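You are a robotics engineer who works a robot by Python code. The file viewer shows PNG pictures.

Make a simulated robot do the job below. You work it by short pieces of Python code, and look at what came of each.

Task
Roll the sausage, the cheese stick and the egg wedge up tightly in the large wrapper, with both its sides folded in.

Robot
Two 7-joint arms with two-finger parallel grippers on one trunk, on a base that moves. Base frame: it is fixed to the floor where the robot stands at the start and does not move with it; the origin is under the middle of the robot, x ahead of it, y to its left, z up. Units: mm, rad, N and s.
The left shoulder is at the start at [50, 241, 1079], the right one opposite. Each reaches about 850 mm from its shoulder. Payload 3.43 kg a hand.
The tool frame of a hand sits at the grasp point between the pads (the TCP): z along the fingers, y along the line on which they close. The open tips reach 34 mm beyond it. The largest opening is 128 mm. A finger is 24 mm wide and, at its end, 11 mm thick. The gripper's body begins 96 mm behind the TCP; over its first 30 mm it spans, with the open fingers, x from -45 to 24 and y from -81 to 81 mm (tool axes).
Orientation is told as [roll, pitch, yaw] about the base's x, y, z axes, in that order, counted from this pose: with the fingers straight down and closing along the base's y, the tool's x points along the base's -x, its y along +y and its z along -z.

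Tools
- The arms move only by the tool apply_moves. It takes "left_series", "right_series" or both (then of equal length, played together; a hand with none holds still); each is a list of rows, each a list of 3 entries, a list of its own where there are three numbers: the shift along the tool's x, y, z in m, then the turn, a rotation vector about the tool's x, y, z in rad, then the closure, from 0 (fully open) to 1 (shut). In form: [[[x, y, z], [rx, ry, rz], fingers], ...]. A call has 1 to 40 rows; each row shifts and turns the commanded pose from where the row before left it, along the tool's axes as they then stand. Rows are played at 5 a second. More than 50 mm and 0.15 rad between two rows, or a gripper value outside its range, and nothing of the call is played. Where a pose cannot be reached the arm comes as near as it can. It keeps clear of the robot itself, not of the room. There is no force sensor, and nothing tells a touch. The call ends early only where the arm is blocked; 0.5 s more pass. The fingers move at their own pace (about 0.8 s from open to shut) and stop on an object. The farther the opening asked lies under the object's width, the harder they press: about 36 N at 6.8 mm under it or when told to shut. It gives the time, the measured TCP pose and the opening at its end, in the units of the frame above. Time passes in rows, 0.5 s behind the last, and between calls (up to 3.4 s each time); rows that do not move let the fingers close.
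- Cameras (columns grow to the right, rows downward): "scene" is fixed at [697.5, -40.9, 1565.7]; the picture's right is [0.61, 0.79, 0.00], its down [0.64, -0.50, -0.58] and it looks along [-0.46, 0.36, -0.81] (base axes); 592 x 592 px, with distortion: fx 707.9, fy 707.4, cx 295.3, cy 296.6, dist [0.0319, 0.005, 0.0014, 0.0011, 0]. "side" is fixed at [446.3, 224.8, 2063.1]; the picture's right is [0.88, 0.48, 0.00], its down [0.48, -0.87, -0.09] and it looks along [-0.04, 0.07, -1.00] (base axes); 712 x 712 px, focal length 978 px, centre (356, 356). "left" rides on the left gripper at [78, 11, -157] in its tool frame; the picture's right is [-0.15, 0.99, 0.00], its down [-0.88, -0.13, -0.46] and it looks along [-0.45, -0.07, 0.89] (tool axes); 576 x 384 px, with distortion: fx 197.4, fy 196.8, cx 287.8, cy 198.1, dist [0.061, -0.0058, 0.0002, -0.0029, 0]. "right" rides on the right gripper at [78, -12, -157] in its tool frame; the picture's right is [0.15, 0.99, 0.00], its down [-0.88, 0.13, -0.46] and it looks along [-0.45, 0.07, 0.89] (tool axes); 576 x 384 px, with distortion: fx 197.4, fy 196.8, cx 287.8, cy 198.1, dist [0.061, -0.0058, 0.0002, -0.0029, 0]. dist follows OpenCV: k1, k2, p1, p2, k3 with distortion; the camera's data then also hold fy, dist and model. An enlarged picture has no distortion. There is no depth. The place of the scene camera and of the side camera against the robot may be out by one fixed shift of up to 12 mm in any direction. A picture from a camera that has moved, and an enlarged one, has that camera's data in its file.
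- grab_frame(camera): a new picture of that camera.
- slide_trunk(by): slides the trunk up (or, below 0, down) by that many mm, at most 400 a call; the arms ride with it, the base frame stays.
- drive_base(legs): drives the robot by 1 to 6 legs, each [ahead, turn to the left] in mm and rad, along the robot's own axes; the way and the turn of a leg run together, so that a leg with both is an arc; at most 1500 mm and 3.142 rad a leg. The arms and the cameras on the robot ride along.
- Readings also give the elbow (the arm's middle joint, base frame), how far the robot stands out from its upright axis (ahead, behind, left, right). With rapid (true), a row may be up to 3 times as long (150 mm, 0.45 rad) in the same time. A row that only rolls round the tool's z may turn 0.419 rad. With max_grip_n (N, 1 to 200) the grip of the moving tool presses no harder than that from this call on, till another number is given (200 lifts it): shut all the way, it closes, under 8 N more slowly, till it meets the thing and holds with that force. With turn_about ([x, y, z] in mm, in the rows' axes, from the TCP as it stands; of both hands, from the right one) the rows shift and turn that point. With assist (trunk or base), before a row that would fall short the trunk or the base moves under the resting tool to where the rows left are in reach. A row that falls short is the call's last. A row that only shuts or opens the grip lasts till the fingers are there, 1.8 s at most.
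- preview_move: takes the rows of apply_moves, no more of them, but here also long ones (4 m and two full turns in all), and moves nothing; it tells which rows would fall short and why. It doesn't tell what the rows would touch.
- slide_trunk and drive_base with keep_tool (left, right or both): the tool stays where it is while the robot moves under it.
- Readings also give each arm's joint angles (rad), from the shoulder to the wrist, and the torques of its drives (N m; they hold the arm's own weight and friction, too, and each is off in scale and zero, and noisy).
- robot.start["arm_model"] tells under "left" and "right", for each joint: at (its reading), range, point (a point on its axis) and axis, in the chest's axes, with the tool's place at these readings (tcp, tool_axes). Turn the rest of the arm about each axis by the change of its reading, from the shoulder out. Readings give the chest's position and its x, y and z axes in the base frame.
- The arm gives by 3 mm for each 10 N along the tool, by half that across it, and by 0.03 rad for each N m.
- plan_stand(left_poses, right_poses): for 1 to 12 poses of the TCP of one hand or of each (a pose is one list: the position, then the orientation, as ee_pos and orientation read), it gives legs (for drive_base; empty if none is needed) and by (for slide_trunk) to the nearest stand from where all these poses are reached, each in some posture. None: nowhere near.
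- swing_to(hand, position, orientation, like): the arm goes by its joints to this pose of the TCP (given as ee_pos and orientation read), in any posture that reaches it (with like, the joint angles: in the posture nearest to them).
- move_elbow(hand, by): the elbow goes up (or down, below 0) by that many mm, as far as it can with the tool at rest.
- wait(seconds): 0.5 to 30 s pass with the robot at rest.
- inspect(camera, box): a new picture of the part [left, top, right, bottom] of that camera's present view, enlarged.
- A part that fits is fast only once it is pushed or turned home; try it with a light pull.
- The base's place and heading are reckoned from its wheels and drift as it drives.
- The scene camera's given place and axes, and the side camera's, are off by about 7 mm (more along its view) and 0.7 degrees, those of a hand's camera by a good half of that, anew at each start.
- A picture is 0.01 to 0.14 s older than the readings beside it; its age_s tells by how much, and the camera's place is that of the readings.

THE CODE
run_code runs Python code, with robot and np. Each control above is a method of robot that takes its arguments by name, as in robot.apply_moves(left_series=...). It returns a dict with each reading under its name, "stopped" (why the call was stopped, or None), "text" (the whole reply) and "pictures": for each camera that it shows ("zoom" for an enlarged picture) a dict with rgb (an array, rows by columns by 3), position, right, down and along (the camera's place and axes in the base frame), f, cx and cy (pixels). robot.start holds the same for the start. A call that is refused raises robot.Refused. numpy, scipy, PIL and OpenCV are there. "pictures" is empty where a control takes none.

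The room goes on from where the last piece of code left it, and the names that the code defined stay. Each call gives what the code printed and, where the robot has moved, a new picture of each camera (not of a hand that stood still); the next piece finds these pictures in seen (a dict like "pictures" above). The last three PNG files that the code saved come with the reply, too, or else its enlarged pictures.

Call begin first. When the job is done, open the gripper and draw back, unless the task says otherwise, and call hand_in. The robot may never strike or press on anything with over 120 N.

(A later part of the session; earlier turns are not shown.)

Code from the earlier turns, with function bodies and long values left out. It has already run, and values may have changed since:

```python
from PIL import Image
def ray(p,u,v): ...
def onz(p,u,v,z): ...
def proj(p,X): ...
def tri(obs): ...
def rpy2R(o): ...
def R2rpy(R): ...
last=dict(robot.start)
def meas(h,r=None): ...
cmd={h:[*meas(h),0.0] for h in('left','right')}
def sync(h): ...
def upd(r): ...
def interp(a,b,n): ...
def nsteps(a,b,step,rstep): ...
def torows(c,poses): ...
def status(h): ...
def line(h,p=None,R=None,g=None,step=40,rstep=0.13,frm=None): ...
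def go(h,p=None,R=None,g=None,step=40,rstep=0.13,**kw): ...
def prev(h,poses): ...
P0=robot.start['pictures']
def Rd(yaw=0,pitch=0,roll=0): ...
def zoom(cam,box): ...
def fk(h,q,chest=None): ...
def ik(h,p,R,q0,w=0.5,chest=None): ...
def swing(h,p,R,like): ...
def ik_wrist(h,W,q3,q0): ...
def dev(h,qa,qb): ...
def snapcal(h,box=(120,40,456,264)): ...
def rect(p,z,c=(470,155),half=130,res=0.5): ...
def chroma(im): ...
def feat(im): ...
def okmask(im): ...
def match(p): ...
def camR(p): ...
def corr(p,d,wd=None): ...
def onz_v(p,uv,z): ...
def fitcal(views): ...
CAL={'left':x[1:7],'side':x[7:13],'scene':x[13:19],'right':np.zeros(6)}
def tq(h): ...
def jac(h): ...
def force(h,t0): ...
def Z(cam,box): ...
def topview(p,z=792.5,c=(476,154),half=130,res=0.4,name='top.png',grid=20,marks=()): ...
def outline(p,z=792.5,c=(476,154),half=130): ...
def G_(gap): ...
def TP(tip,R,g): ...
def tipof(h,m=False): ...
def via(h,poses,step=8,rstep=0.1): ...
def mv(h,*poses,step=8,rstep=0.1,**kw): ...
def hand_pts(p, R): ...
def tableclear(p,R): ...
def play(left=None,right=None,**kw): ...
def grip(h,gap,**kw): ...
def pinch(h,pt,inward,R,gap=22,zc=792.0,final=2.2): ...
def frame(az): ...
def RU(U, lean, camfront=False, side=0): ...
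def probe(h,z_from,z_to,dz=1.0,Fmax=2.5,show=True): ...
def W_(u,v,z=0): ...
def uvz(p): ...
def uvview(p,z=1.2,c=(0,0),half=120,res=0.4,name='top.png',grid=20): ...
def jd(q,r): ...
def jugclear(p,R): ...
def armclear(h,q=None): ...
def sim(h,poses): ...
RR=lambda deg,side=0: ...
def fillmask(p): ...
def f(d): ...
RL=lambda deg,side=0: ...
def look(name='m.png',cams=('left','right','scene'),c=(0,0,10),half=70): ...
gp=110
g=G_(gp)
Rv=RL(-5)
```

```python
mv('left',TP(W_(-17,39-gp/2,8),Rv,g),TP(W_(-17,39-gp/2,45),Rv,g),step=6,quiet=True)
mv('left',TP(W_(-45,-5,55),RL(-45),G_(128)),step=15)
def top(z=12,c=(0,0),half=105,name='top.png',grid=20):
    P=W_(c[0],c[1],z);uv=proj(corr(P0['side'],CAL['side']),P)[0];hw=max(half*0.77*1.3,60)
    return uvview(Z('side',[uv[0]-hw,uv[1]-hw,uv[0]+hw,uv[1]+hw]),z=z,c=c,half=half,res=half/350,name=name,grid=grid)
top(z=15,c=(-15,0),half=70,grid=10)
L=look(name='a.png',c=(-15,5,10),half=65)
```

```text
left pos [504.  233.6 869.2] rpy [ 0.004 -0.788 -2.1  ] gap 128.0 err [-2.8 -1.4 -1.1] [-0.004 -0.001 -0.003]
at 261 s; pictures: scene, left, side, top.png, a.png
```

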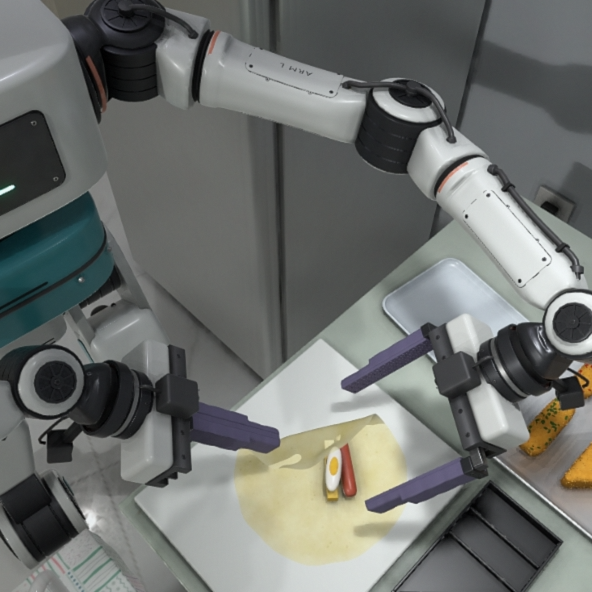

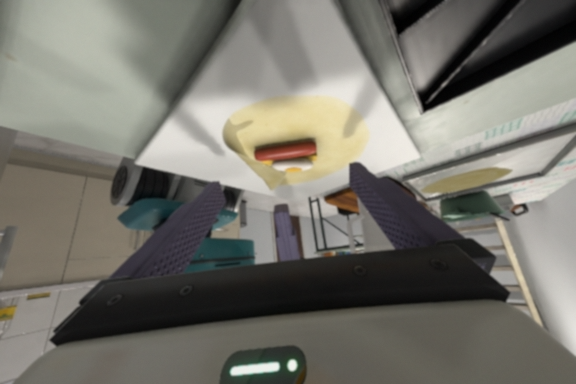

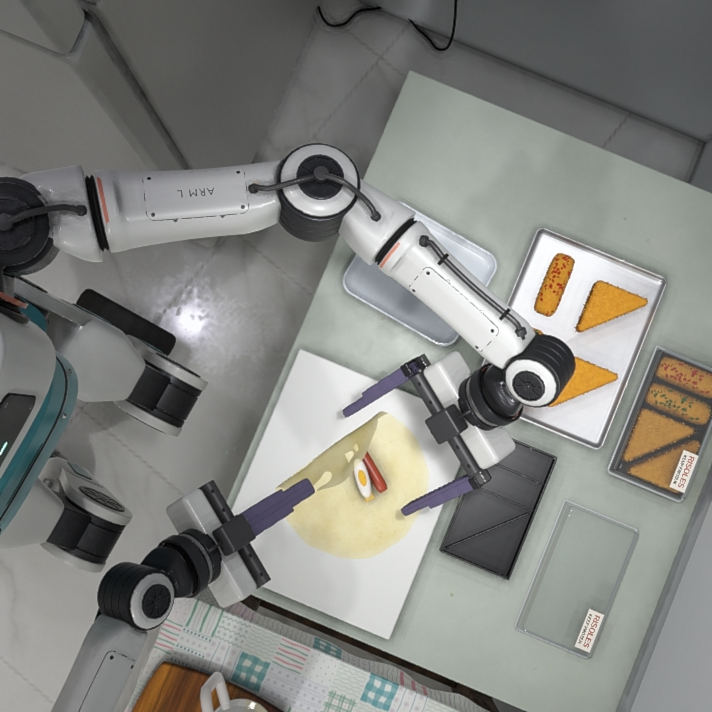

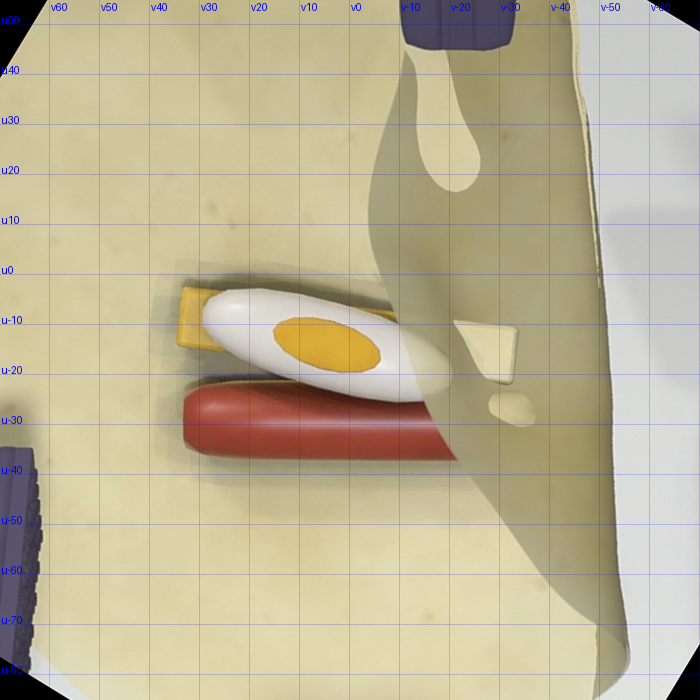

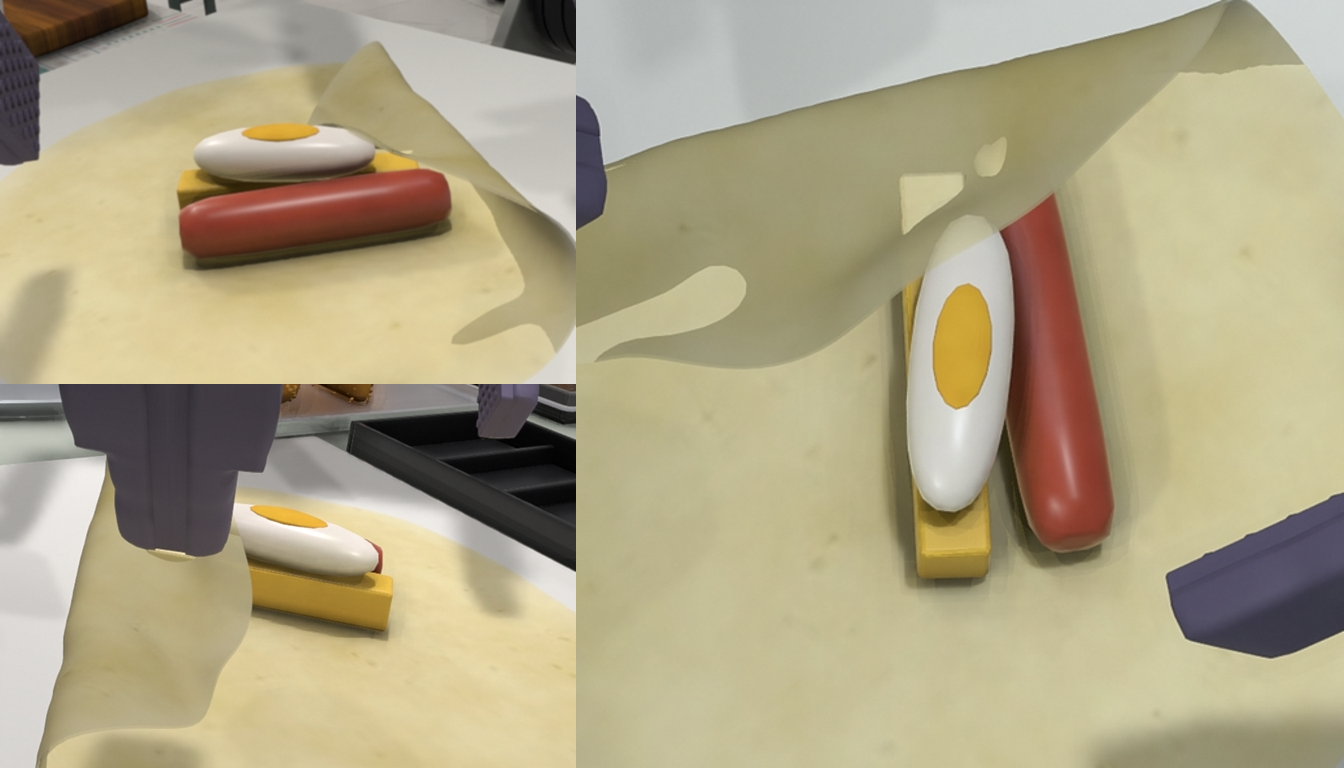

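```python
ps=via('right',[TP(W_(85,0,40),RR(50),G_(100))],step=10);print(sim('right',ps));play(right=ps);grip('right',100)
top(z=8,c=(0,0),half=105)
L=look(name='a.png',c=(45,-20,5),half=55,cams=('right','scene'))
```

```text
(62, array([ 1.65,  0.47, -1.93,  2.12, -2.49,  0.65, -2.03]), 0.0, array([ 334., -365., 1100.]))
right pos [421.5  77.6 853.4] rpy [ 0.007 -0.871  1.041] gap 99.6 err [0.4 1.  0.2] [ 0.001  0.005 -0.001]
right gap 99.6
at 263 s; pictures: scene, right, side, top.png, a.png
```

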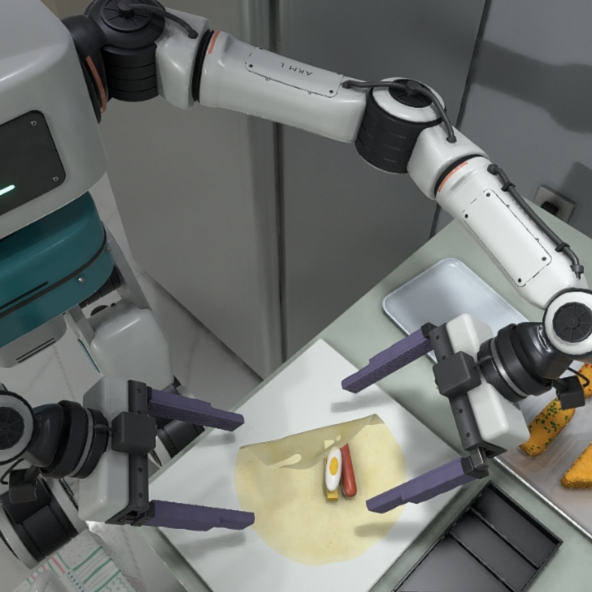

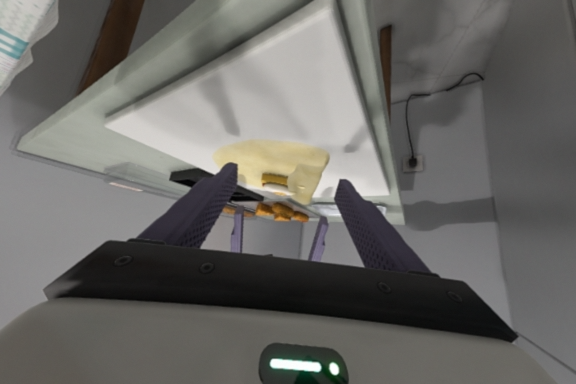

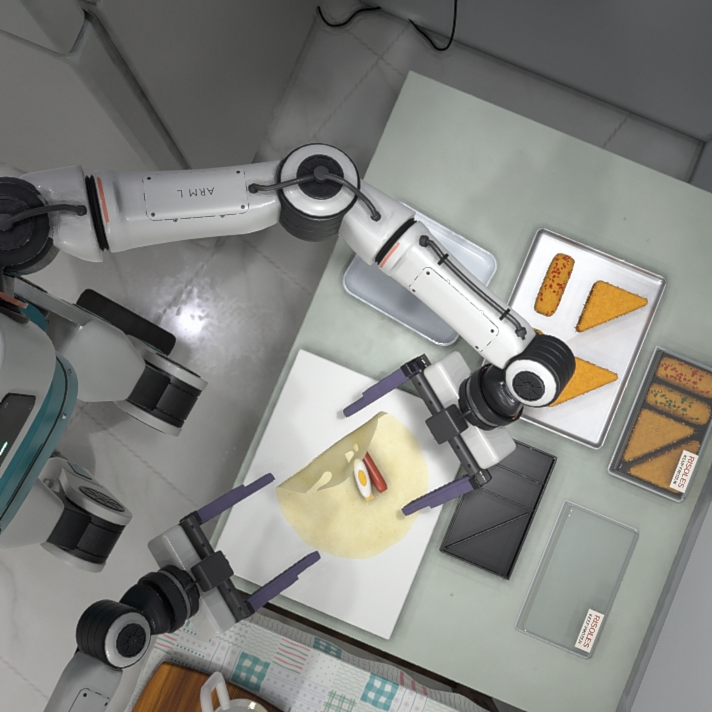

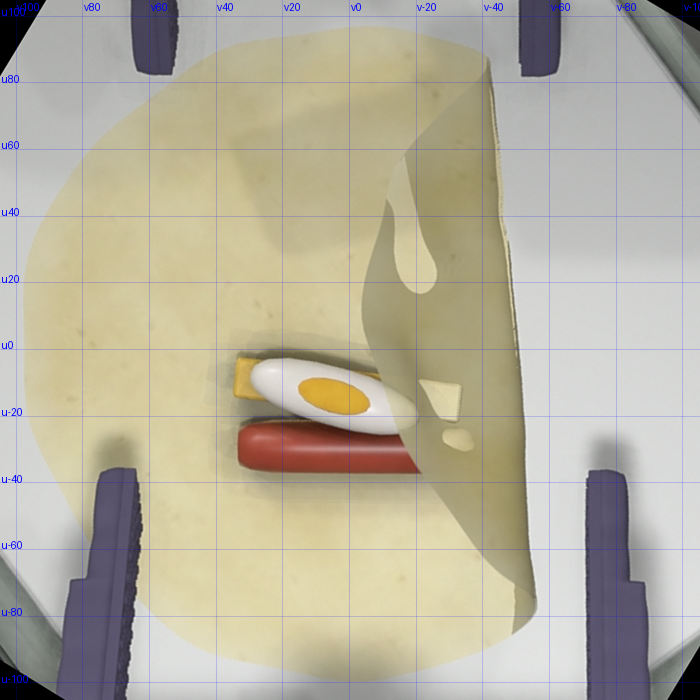

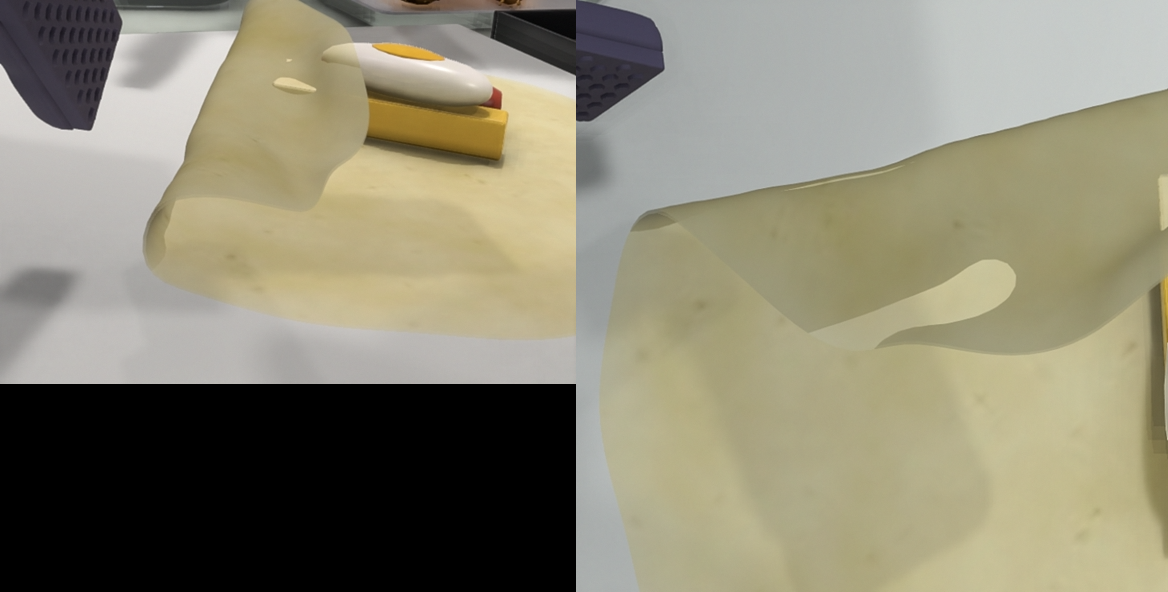

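```python
Rx=Rd(np.radians(-30),0.0)
mv('right',TP(W_(110,0,60),RR(50),G_(100)),step=15,quiet=True)
mv('left',TP(W_(-30,10,70),RL(-10),G_(44)),TP(W_(-21.5,21,55),Rx,G_(44)),step=15);grip('left',44)
mv('left',TP(W_(-21.5,21,30),Rx,G_(44)),step=6);print(uvz(tipof('left',True)).round(1))
a=Z('left',[220,110,360,230])
mv('left',TP(W_(-21.5,21,6),Rx,G_(44)),step=4);print(uvz(tipof('left',True)).round(1))
a=Z('left',[220,110,360,230])
```

```text
left pos [504.3 181.4 878. ] rpy [ 0.     0.001 -0.518] gap 44.2 err [-1.3  0.5 -2.3] [0.    0.001 0.006]
left gap 44.2
left pos [503.4 181.5 854.7] rpy [ 0.    -0.004 -0.52 ] gap 44.2 err [-2.2  0.6 -0.6] [-0.002 -0.003  0.004]
[-21.   18.9  29.4]
left pos [503.7 181.2 831.1] rpy [ 0.    -0.004 -0.52 ] gap 44.2 err [-1.9  0.3 -0.2] [-0.002 -0.003  0.004]
[-20.9  19.3   5.8]
at 272 s; pictures: scene, right, left, side, 600_zoom.png, 603_zoom.png
```

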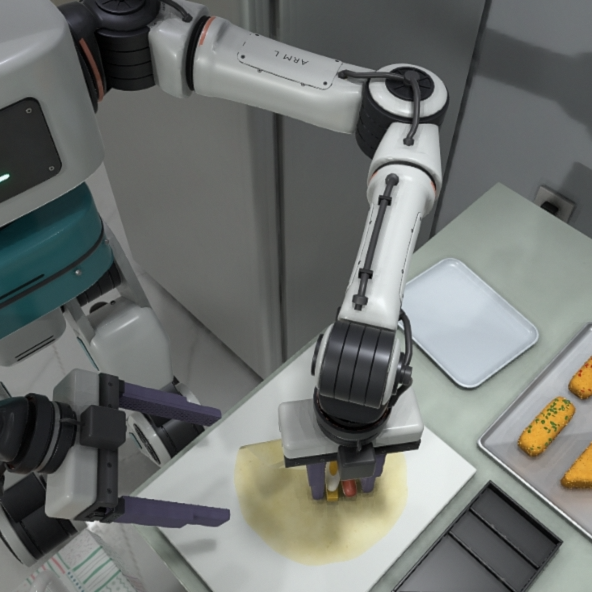

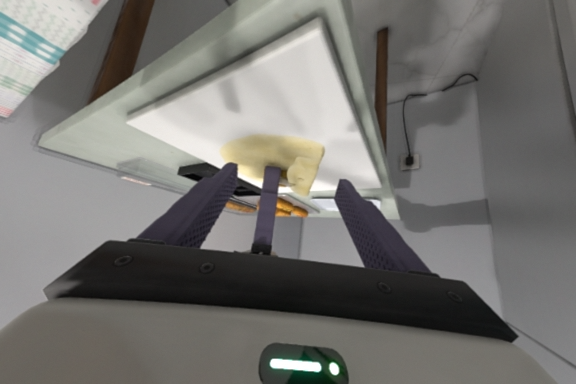

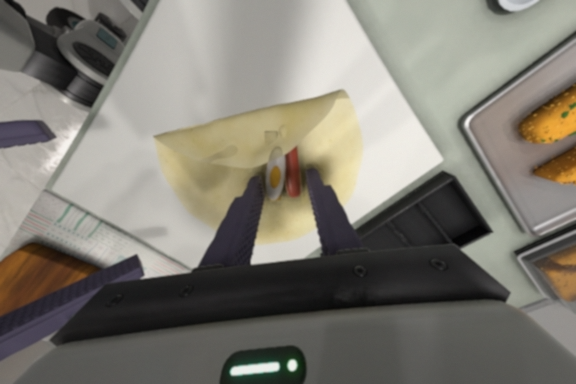

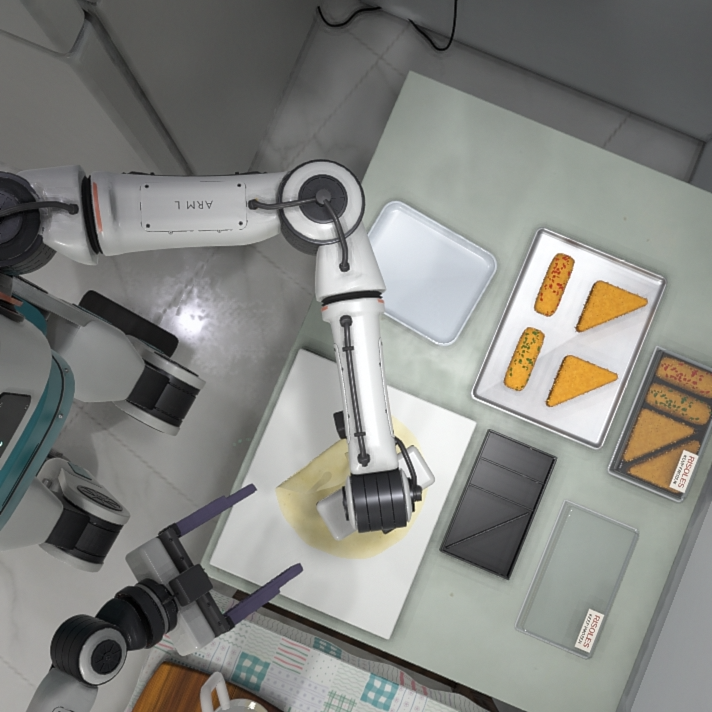

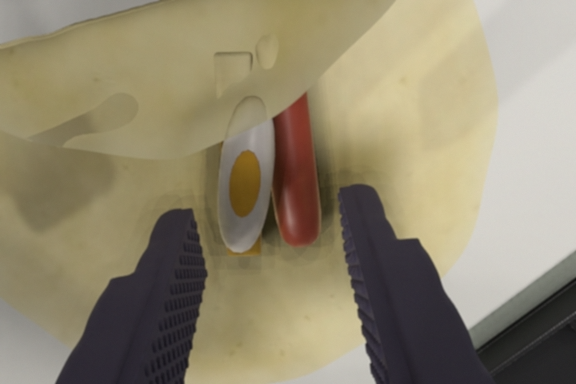

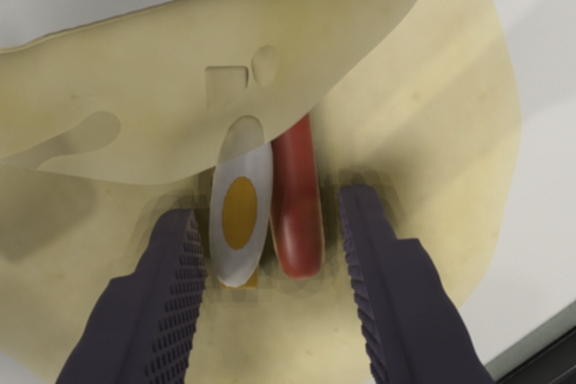

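```python
mv('left',TP(W_(-23.5,21,6),Rx,G_(44)),step=2);print(uvz(tipof('left',True)).round(1))
grip('left',26,max_grip_n=3)
a=Z('left',[220,110,360,230]);Image.fromarray(a['rgb']).save('a.png')
grip('left',36,max_grip_n=200)
mv('left',TP(W_(-23.5,21,55),Rx,G_(36)),step=6,quiet=True)
mv('left',TP(W_(-45,-5,60),RL(-40),G_(128)),step=15)
top(z=15,c=(-15,0),half=70,grid=10);
```

```text
left pos [504.4 182.4 830.4] rpy [ 0.001 -0.002 -0.523] gap 44.2 err [-2.2 -0.2 -0.9] [-0.    -0.002  0.001]
[-22.3  19.3   5.1]
left gap 27.2
left gap 36.4
left pos [504.6 232.2 875.1] rpy [-0.004 -0.701 -2.1  ] gap 127.8 err [-1.1 -0.9 -2.2] [-0.001  0.004 -0.008]
at 282 s; pictures: scene, left, side, a.png, top.png
```

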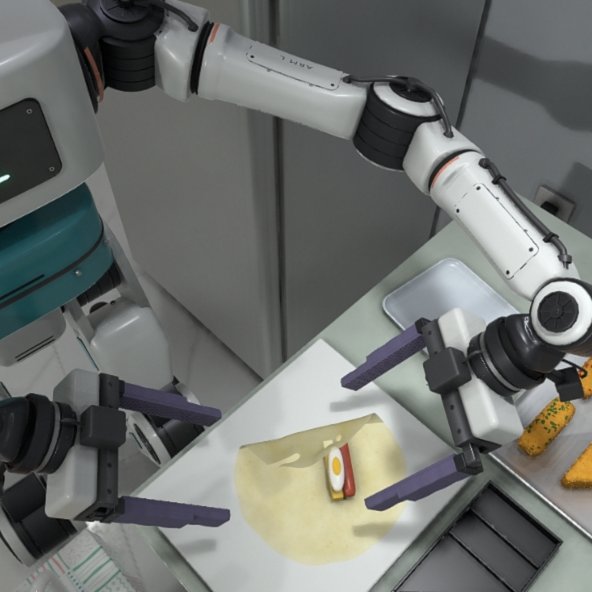

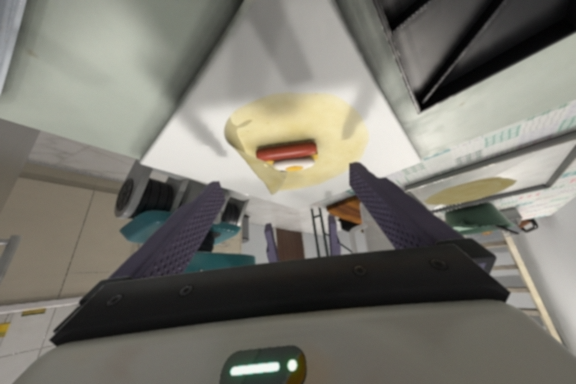

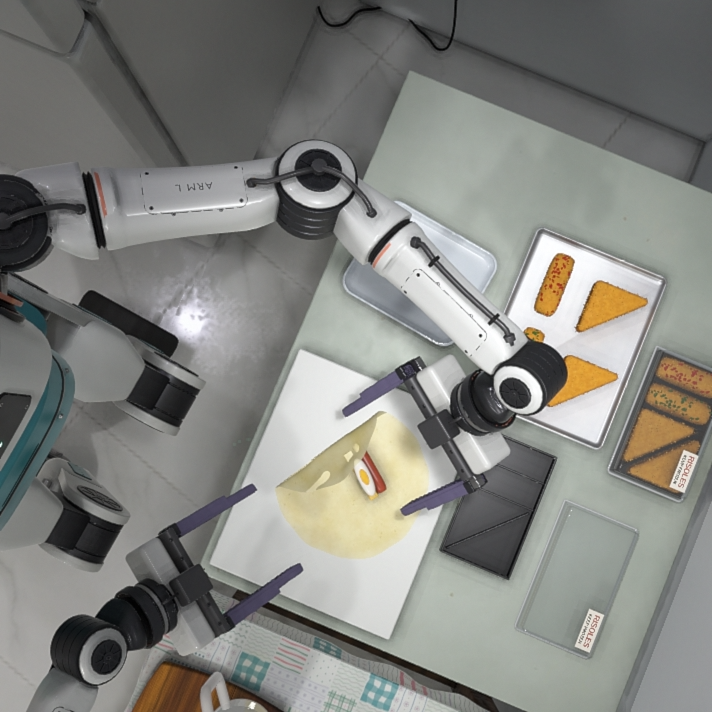

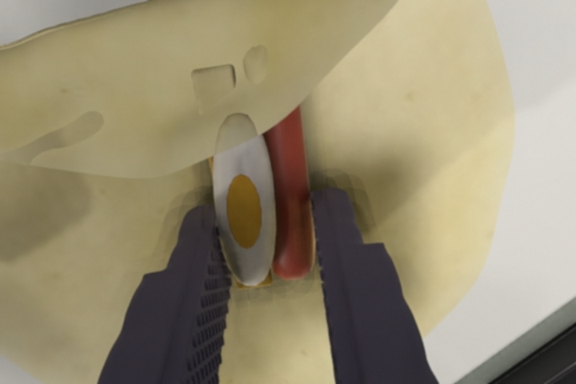

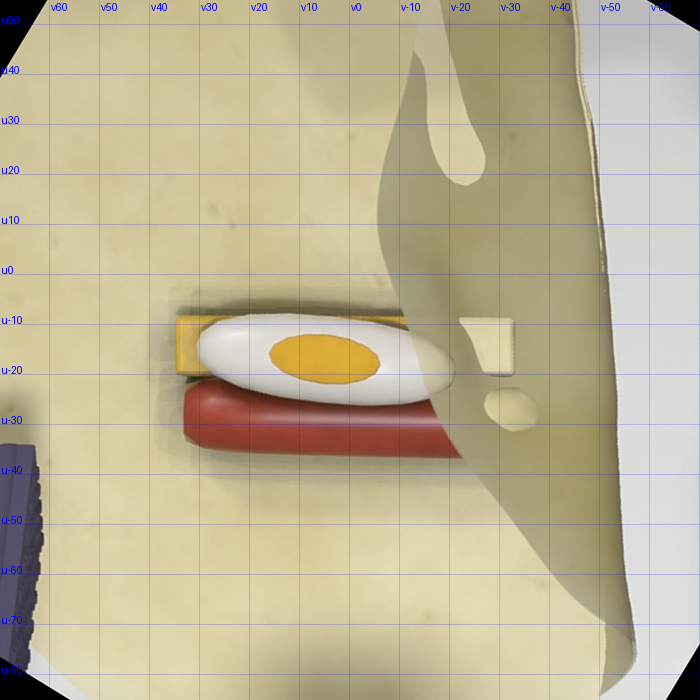

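```python
Rv=RL(-12)
def EP(u,vlo,vhi,z,R): return TP(W_(u,(vlo+vhi)/2,z),R,G_(vhi-vlo))
mv('left',EP(-22,-59,39.5,50,Rv),step=15);grip('left',98.5)
mv('left',EP(-22,-59,39.5,8,Rv),step=5);print(uvz(tipof('left',True)).round(1))
for vlo,z in[(-54.5,8.5),(-50,11),(-45.5,14.5),(-41,17)]:
    mv('left',EP(-22,vlo,39,z,Rv),quiet=True);m=uvz(tipof('left',True));gg=last['left_finger_gap'];print(m.round(1),'pads',round(m[1]-gg/2,1),round(m[1]+gg/2,1))
L=look(name='a.png',c=(-5,-15,10),half=80)
```

```text
left pos [480.8 202.4 873.6] rpy [ 0.005 -0.207 -2.09 ] gap 98.6 err [-1.9 -0.4 -1. ] [-0.    -0.005  0.005]
left gap 98.6
left pos [481.2 202.4 830.5] rpy [ 0.003 -0.209 -2.091] gap 98.6 err [-1.5 -0.4 -2.1] [-0.001 -0.003  0.004]
[-20.9 -10.7   5.9]
[-21.2  -8.9   7. ] pads -55.8 37.9
[-22.3  -7.2   9.4] pads -51.5 37.1
[-21.1  -5.5  13.7] pads -47.9 36.8
[-22.   -1.2  15.3] pads -41.0 38.5
at 289 s; pictures: scene, left, side, a.png
```

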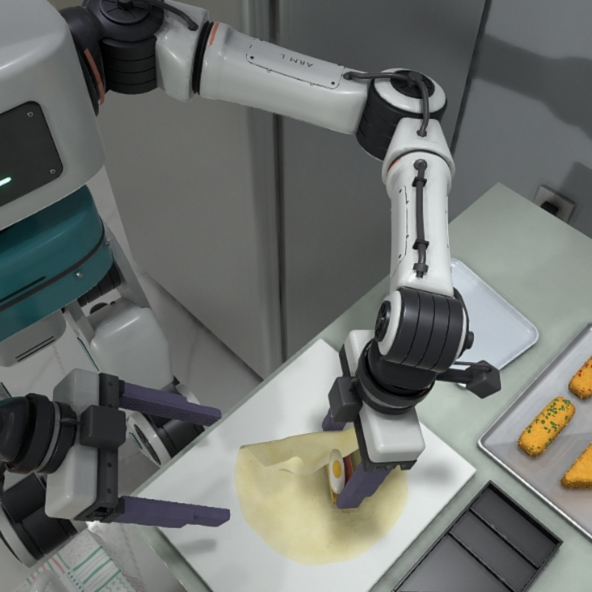

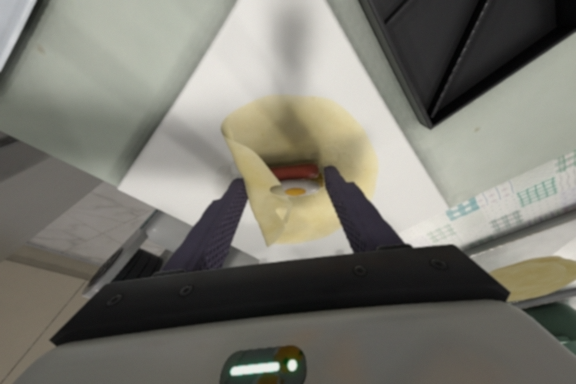

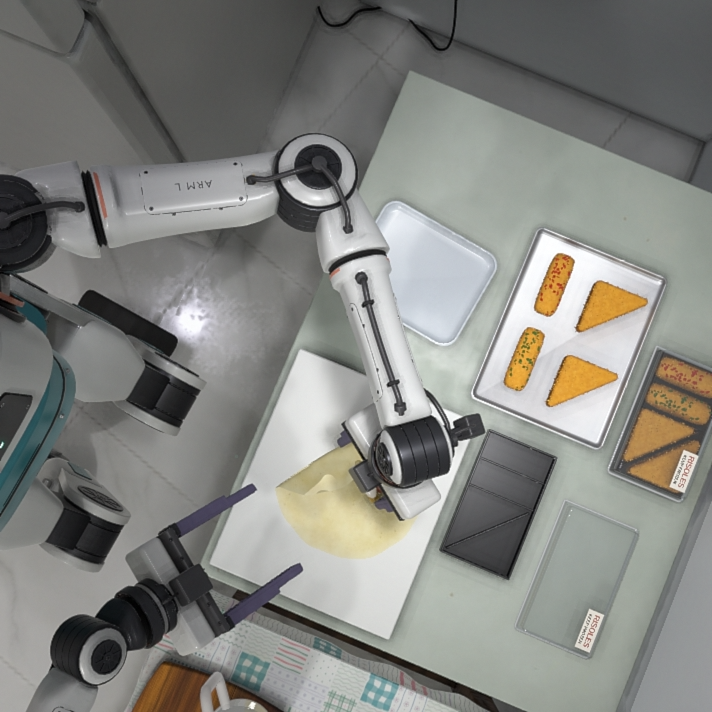

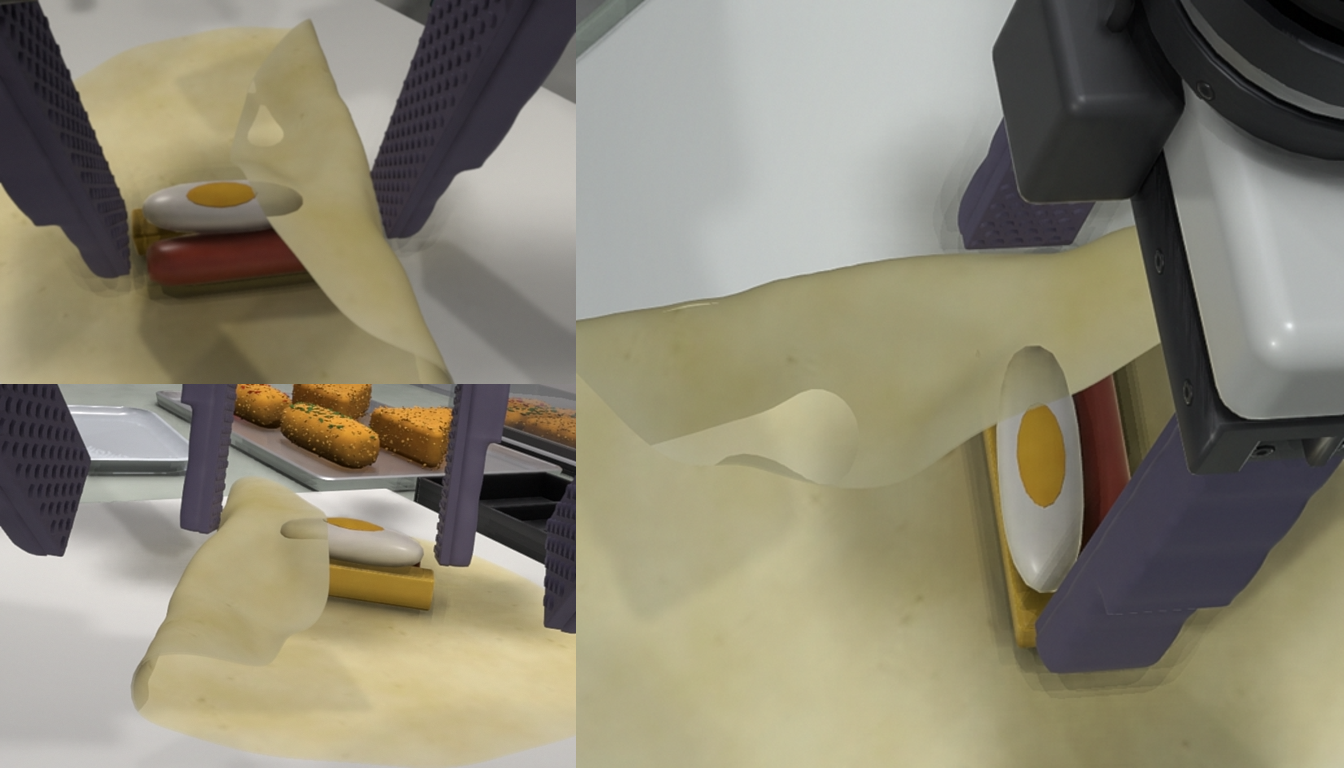

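```python
def press(h,u,v,R,zc,Fn=10,hold=2.0,zup=32,up=True):
    # zc: tip height at contact
    g=cmd[h][2]
    ps=via(h,[TP(W_(u,v,zup),R,g)],step=12)
    if h=='right':
        s_=sim(h,ps)
        if s_[0]<15: raise RuntimeError(str(s_))
    play(**{h:ps},quiet=True);t0=tq(h)
    mv(h,TP(W_(u,v,zc+2),R,g),step=3,quiet=True)
    mv(h,TP(W_(u,v,zc-Fn/2.4),R,g),step=2,quiet=True)
    print(h,'press',uvz(tipof(h,True)).round(1),'F',force(h,t0).round(1))
    if hold: upd(robot.wait(seconds=hold))
    if up: mv(h,TP(W_(u,v,zup),R,g),step=5,quiet=True)
grip('right',0)
mv('right',TP(W_(45,-37,45),RR(46),G_(0)),step=15,quiet=True)
press('right',20,-37,RR(46),11.5,Fn=10,hold=3,up=False)
L=look(name='a.png',c=(5,-15,10),half=80)
```

```text
right gap 0.4
right press [ 19.  -38.5  11.2] F [-0.4  0.2 -6.6]
at 299 s; pictures: scene, right, side, a.png
```

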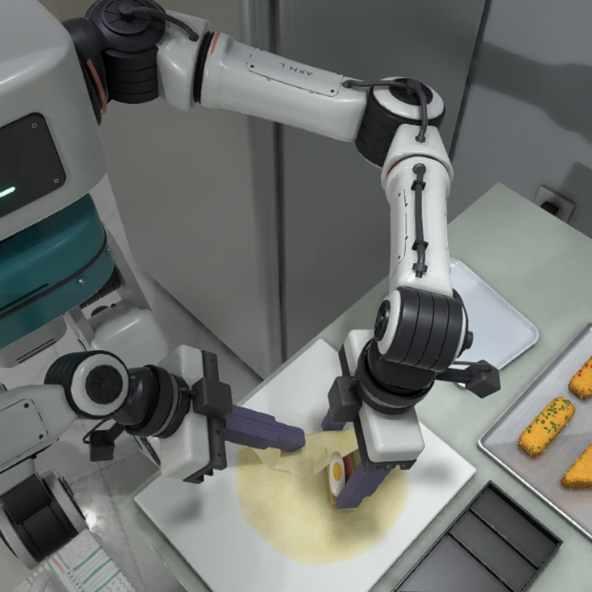

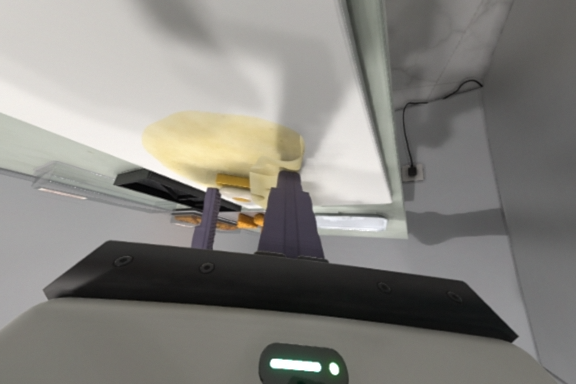

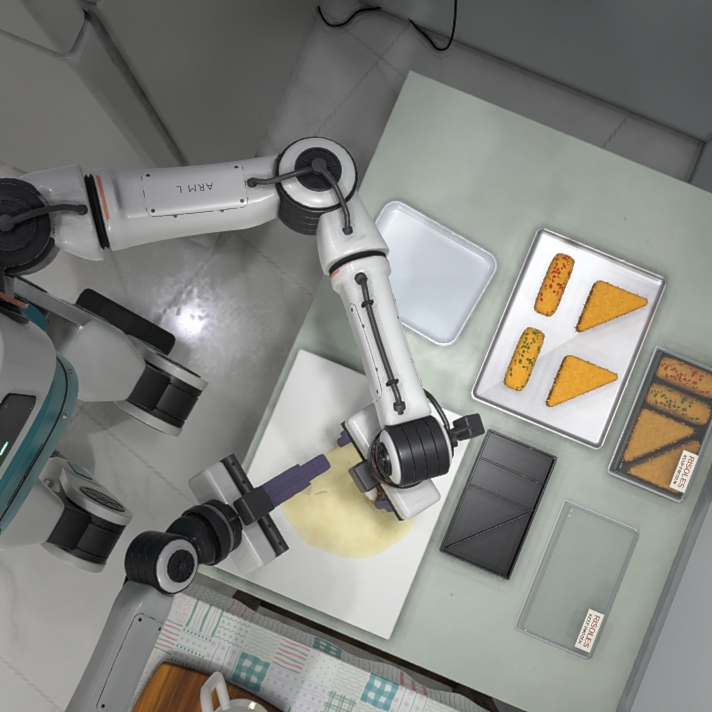

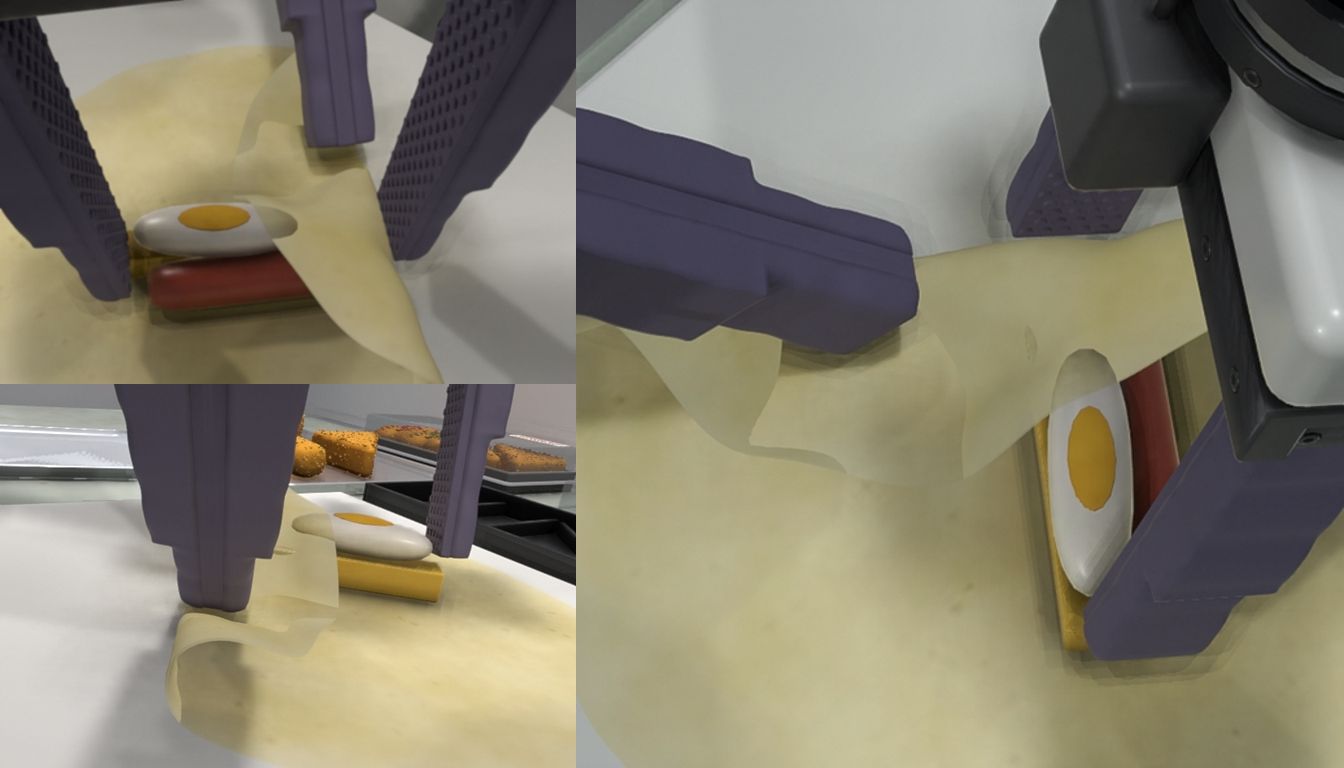

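```python
grip('left',96)
mv('left',EP(-22,-49,47,50,Rv),step=8,quiet=True)
mv('left',TP(W_(-45,-5,60),RL(-40),G_(128)),step=15,quiet=True)
A1=top(z=12,c=(0,0),half=100,name=None)
mv('right',TP(W_(20,-37,35),RR(46),G_(0)),TP(W_(100,-10,55),RR(48),G_(0)),step=6,quiet=True);grip('right',100)
upd(robot.wait(seconds=2))
A2=top(z=12,c=(0,0),half=100,name=None)
M=Image.new('RGB',(1400,700));M.paste(A1,(0,0));M.paste(A2,(700,0));M.save('m.png')
L=look(name='a.png',c=(10,-15,10),half=75)
```

```text
left gap 95.6
right gap 100.2
at 310 s; pictures: scene, right, left, side, m.png, a.png
```

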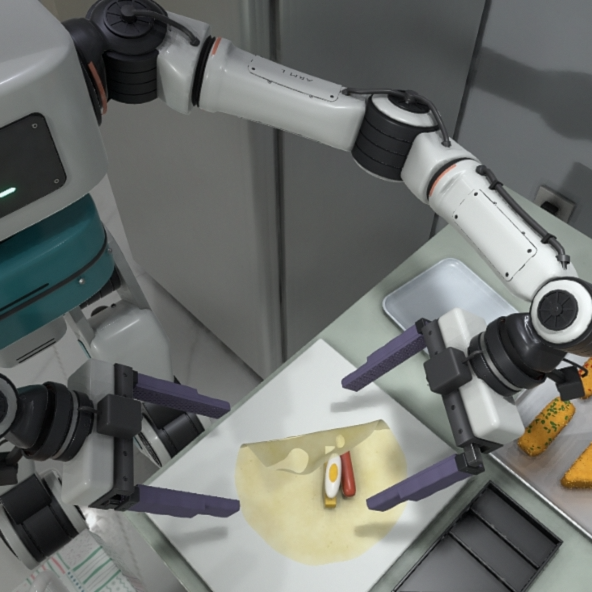

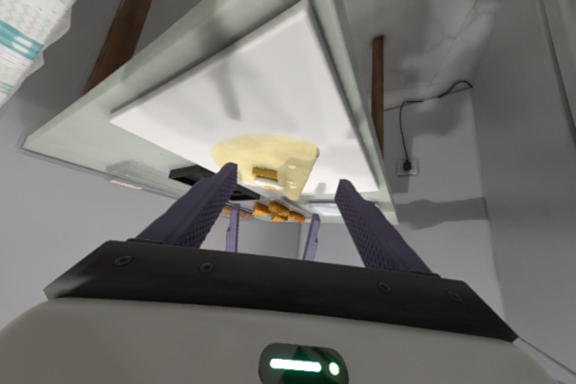

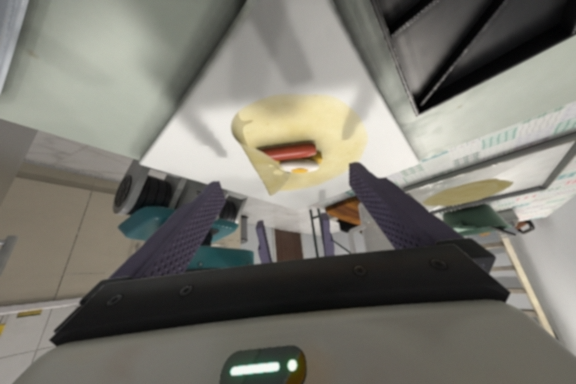

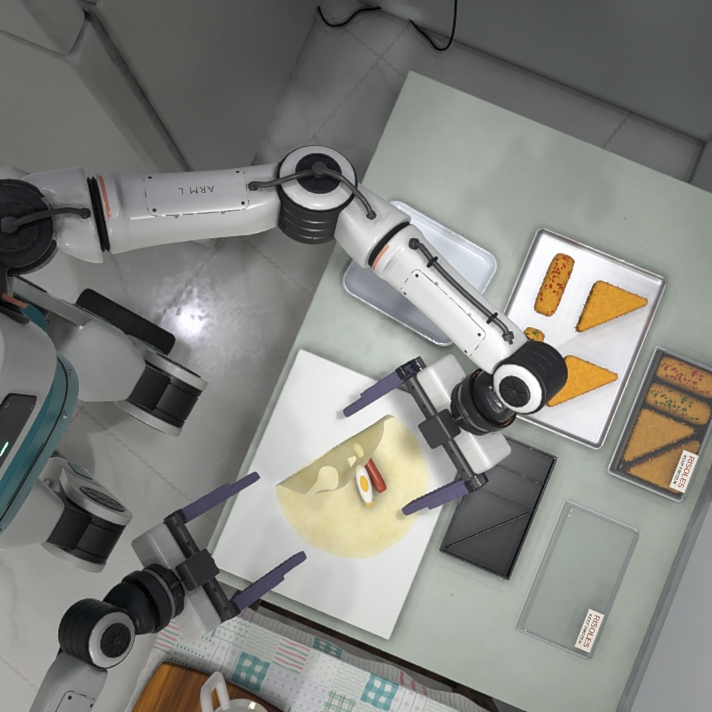

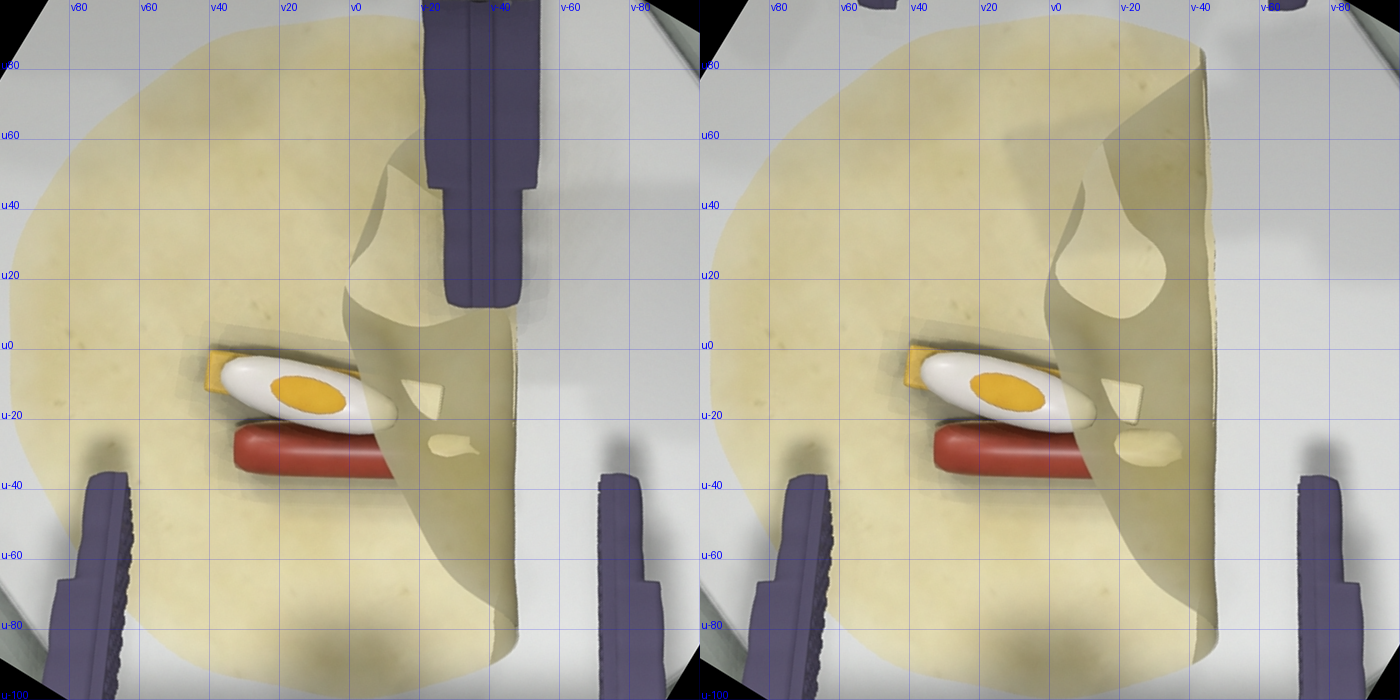

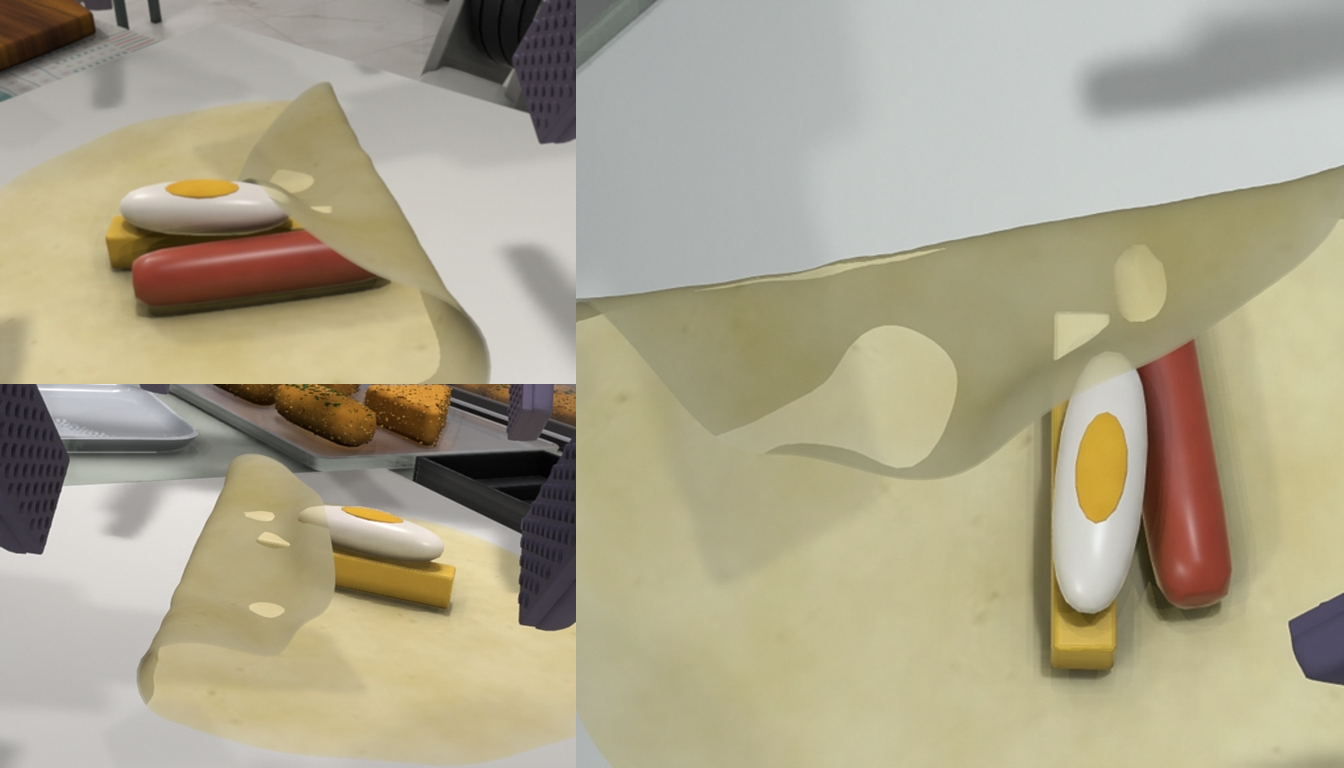

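```python
grip('right',0)
mv('right',TP(W_(55,-30,40),RR(48),G_(0)),step=15,quiet=True)
press('right',52,-30,RR(48),11.8,Fn=5,hold=0,up=False)
mv('left',TP(W_(-30,10,70),RL(-10),G_(48)),TP(W_(-19.5,25,55),Rx,G_(48)),step=15);grip('left',48)
mv('left',TP(W_(-19.5,25,30),Rx,G_(48)),step=6);print(uvz(tipof('left',True)).round(1))
a=Z('left',[220,110,360,230])
mv('left',TP(W_(-19.5,25,6.5),Rx,G_(48)),step=4);print(uvz(tipof('left',True)).round(1))
a=Z('left',[220,110,360,230])
```

```text
right gap 0.0
right press [ 51.2 -30.5  12.5] F [-1.2 -2.5 -1.9]
left pos [507.1 177.1 878.7] rpy [ 0.003 -0.002 -0.522] gap 47.2 err [-0.9 -0.  -1.6] [ 0.002 -0.003  0.002]
left gap 47.2
left pos [505.4 177.3 853.9] rpy [ 0.001 -0.002 -0.523] gap 47.2 err [-2.6  0.2 -1.4] [-0.    -0.002  0.001]
[-18.4  22.7  28.6]
left pos [506.8 176.2 830.4] rpy [ 0.001 -0.002 -0.523] gap 47.2 err [-1.2 -0.9 -1.4] [-0.    -0.002  0.001]
[-18.1  24.5   5.1]
at 325 s; pictures: scene, right, left, side, 693_zoom.png, 696_zoom.png
```

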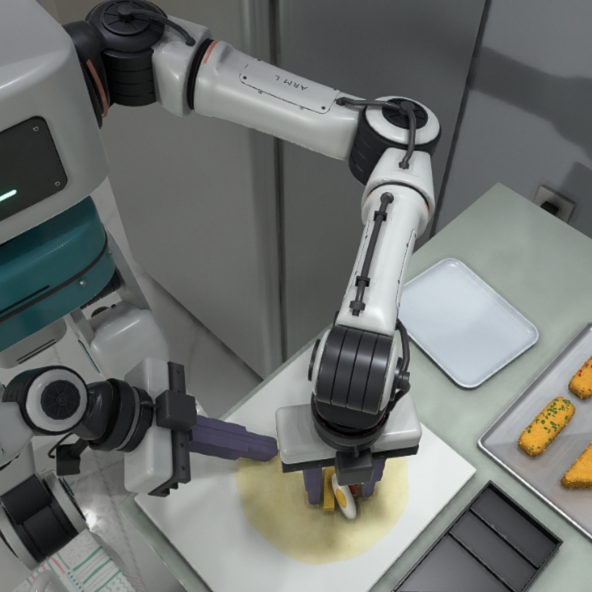

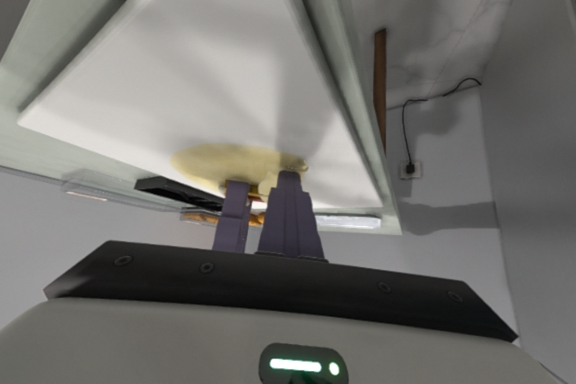

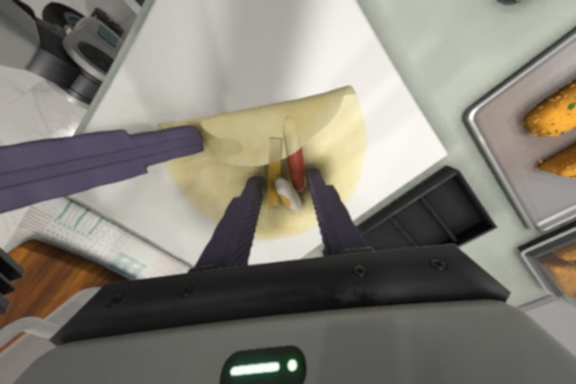

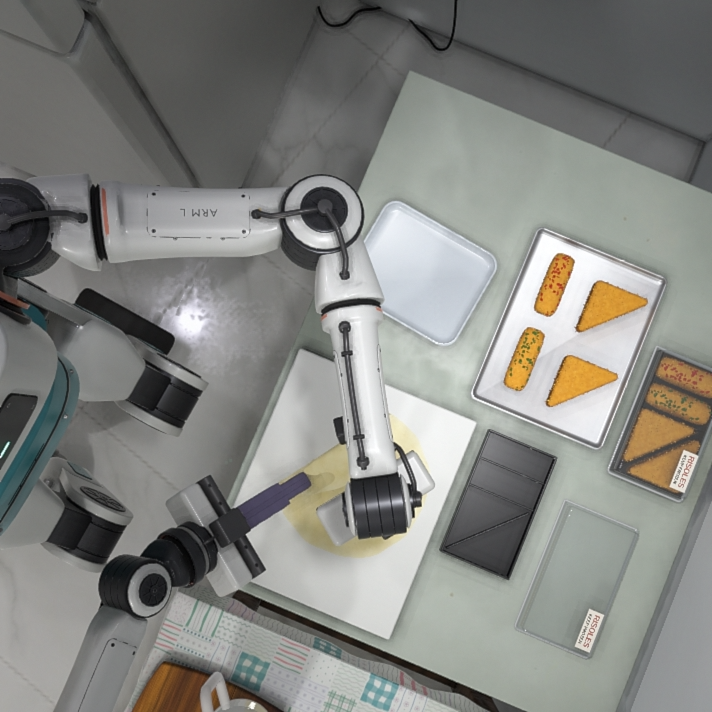

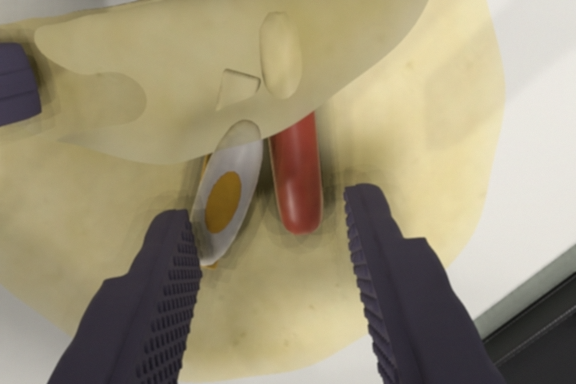

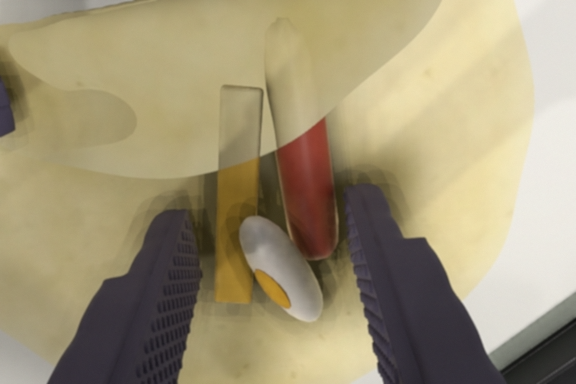

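```python
mv('left',TP(W_(-19.5,25,55),Rx,G_(48)),step=5,quiet=True)
mv('left',TP(W_(-60,0,60),RL(-40),G_(128)),step=15,quiet=True)
top(z=10,c=(-10,10),half=80,grid=10)
L=look(name='a.png',c=(-10,10,10),half=75,cams=('left','scene'))
```

```text
at 332 s; pictures: scene, left, side, top.png, a.png
```

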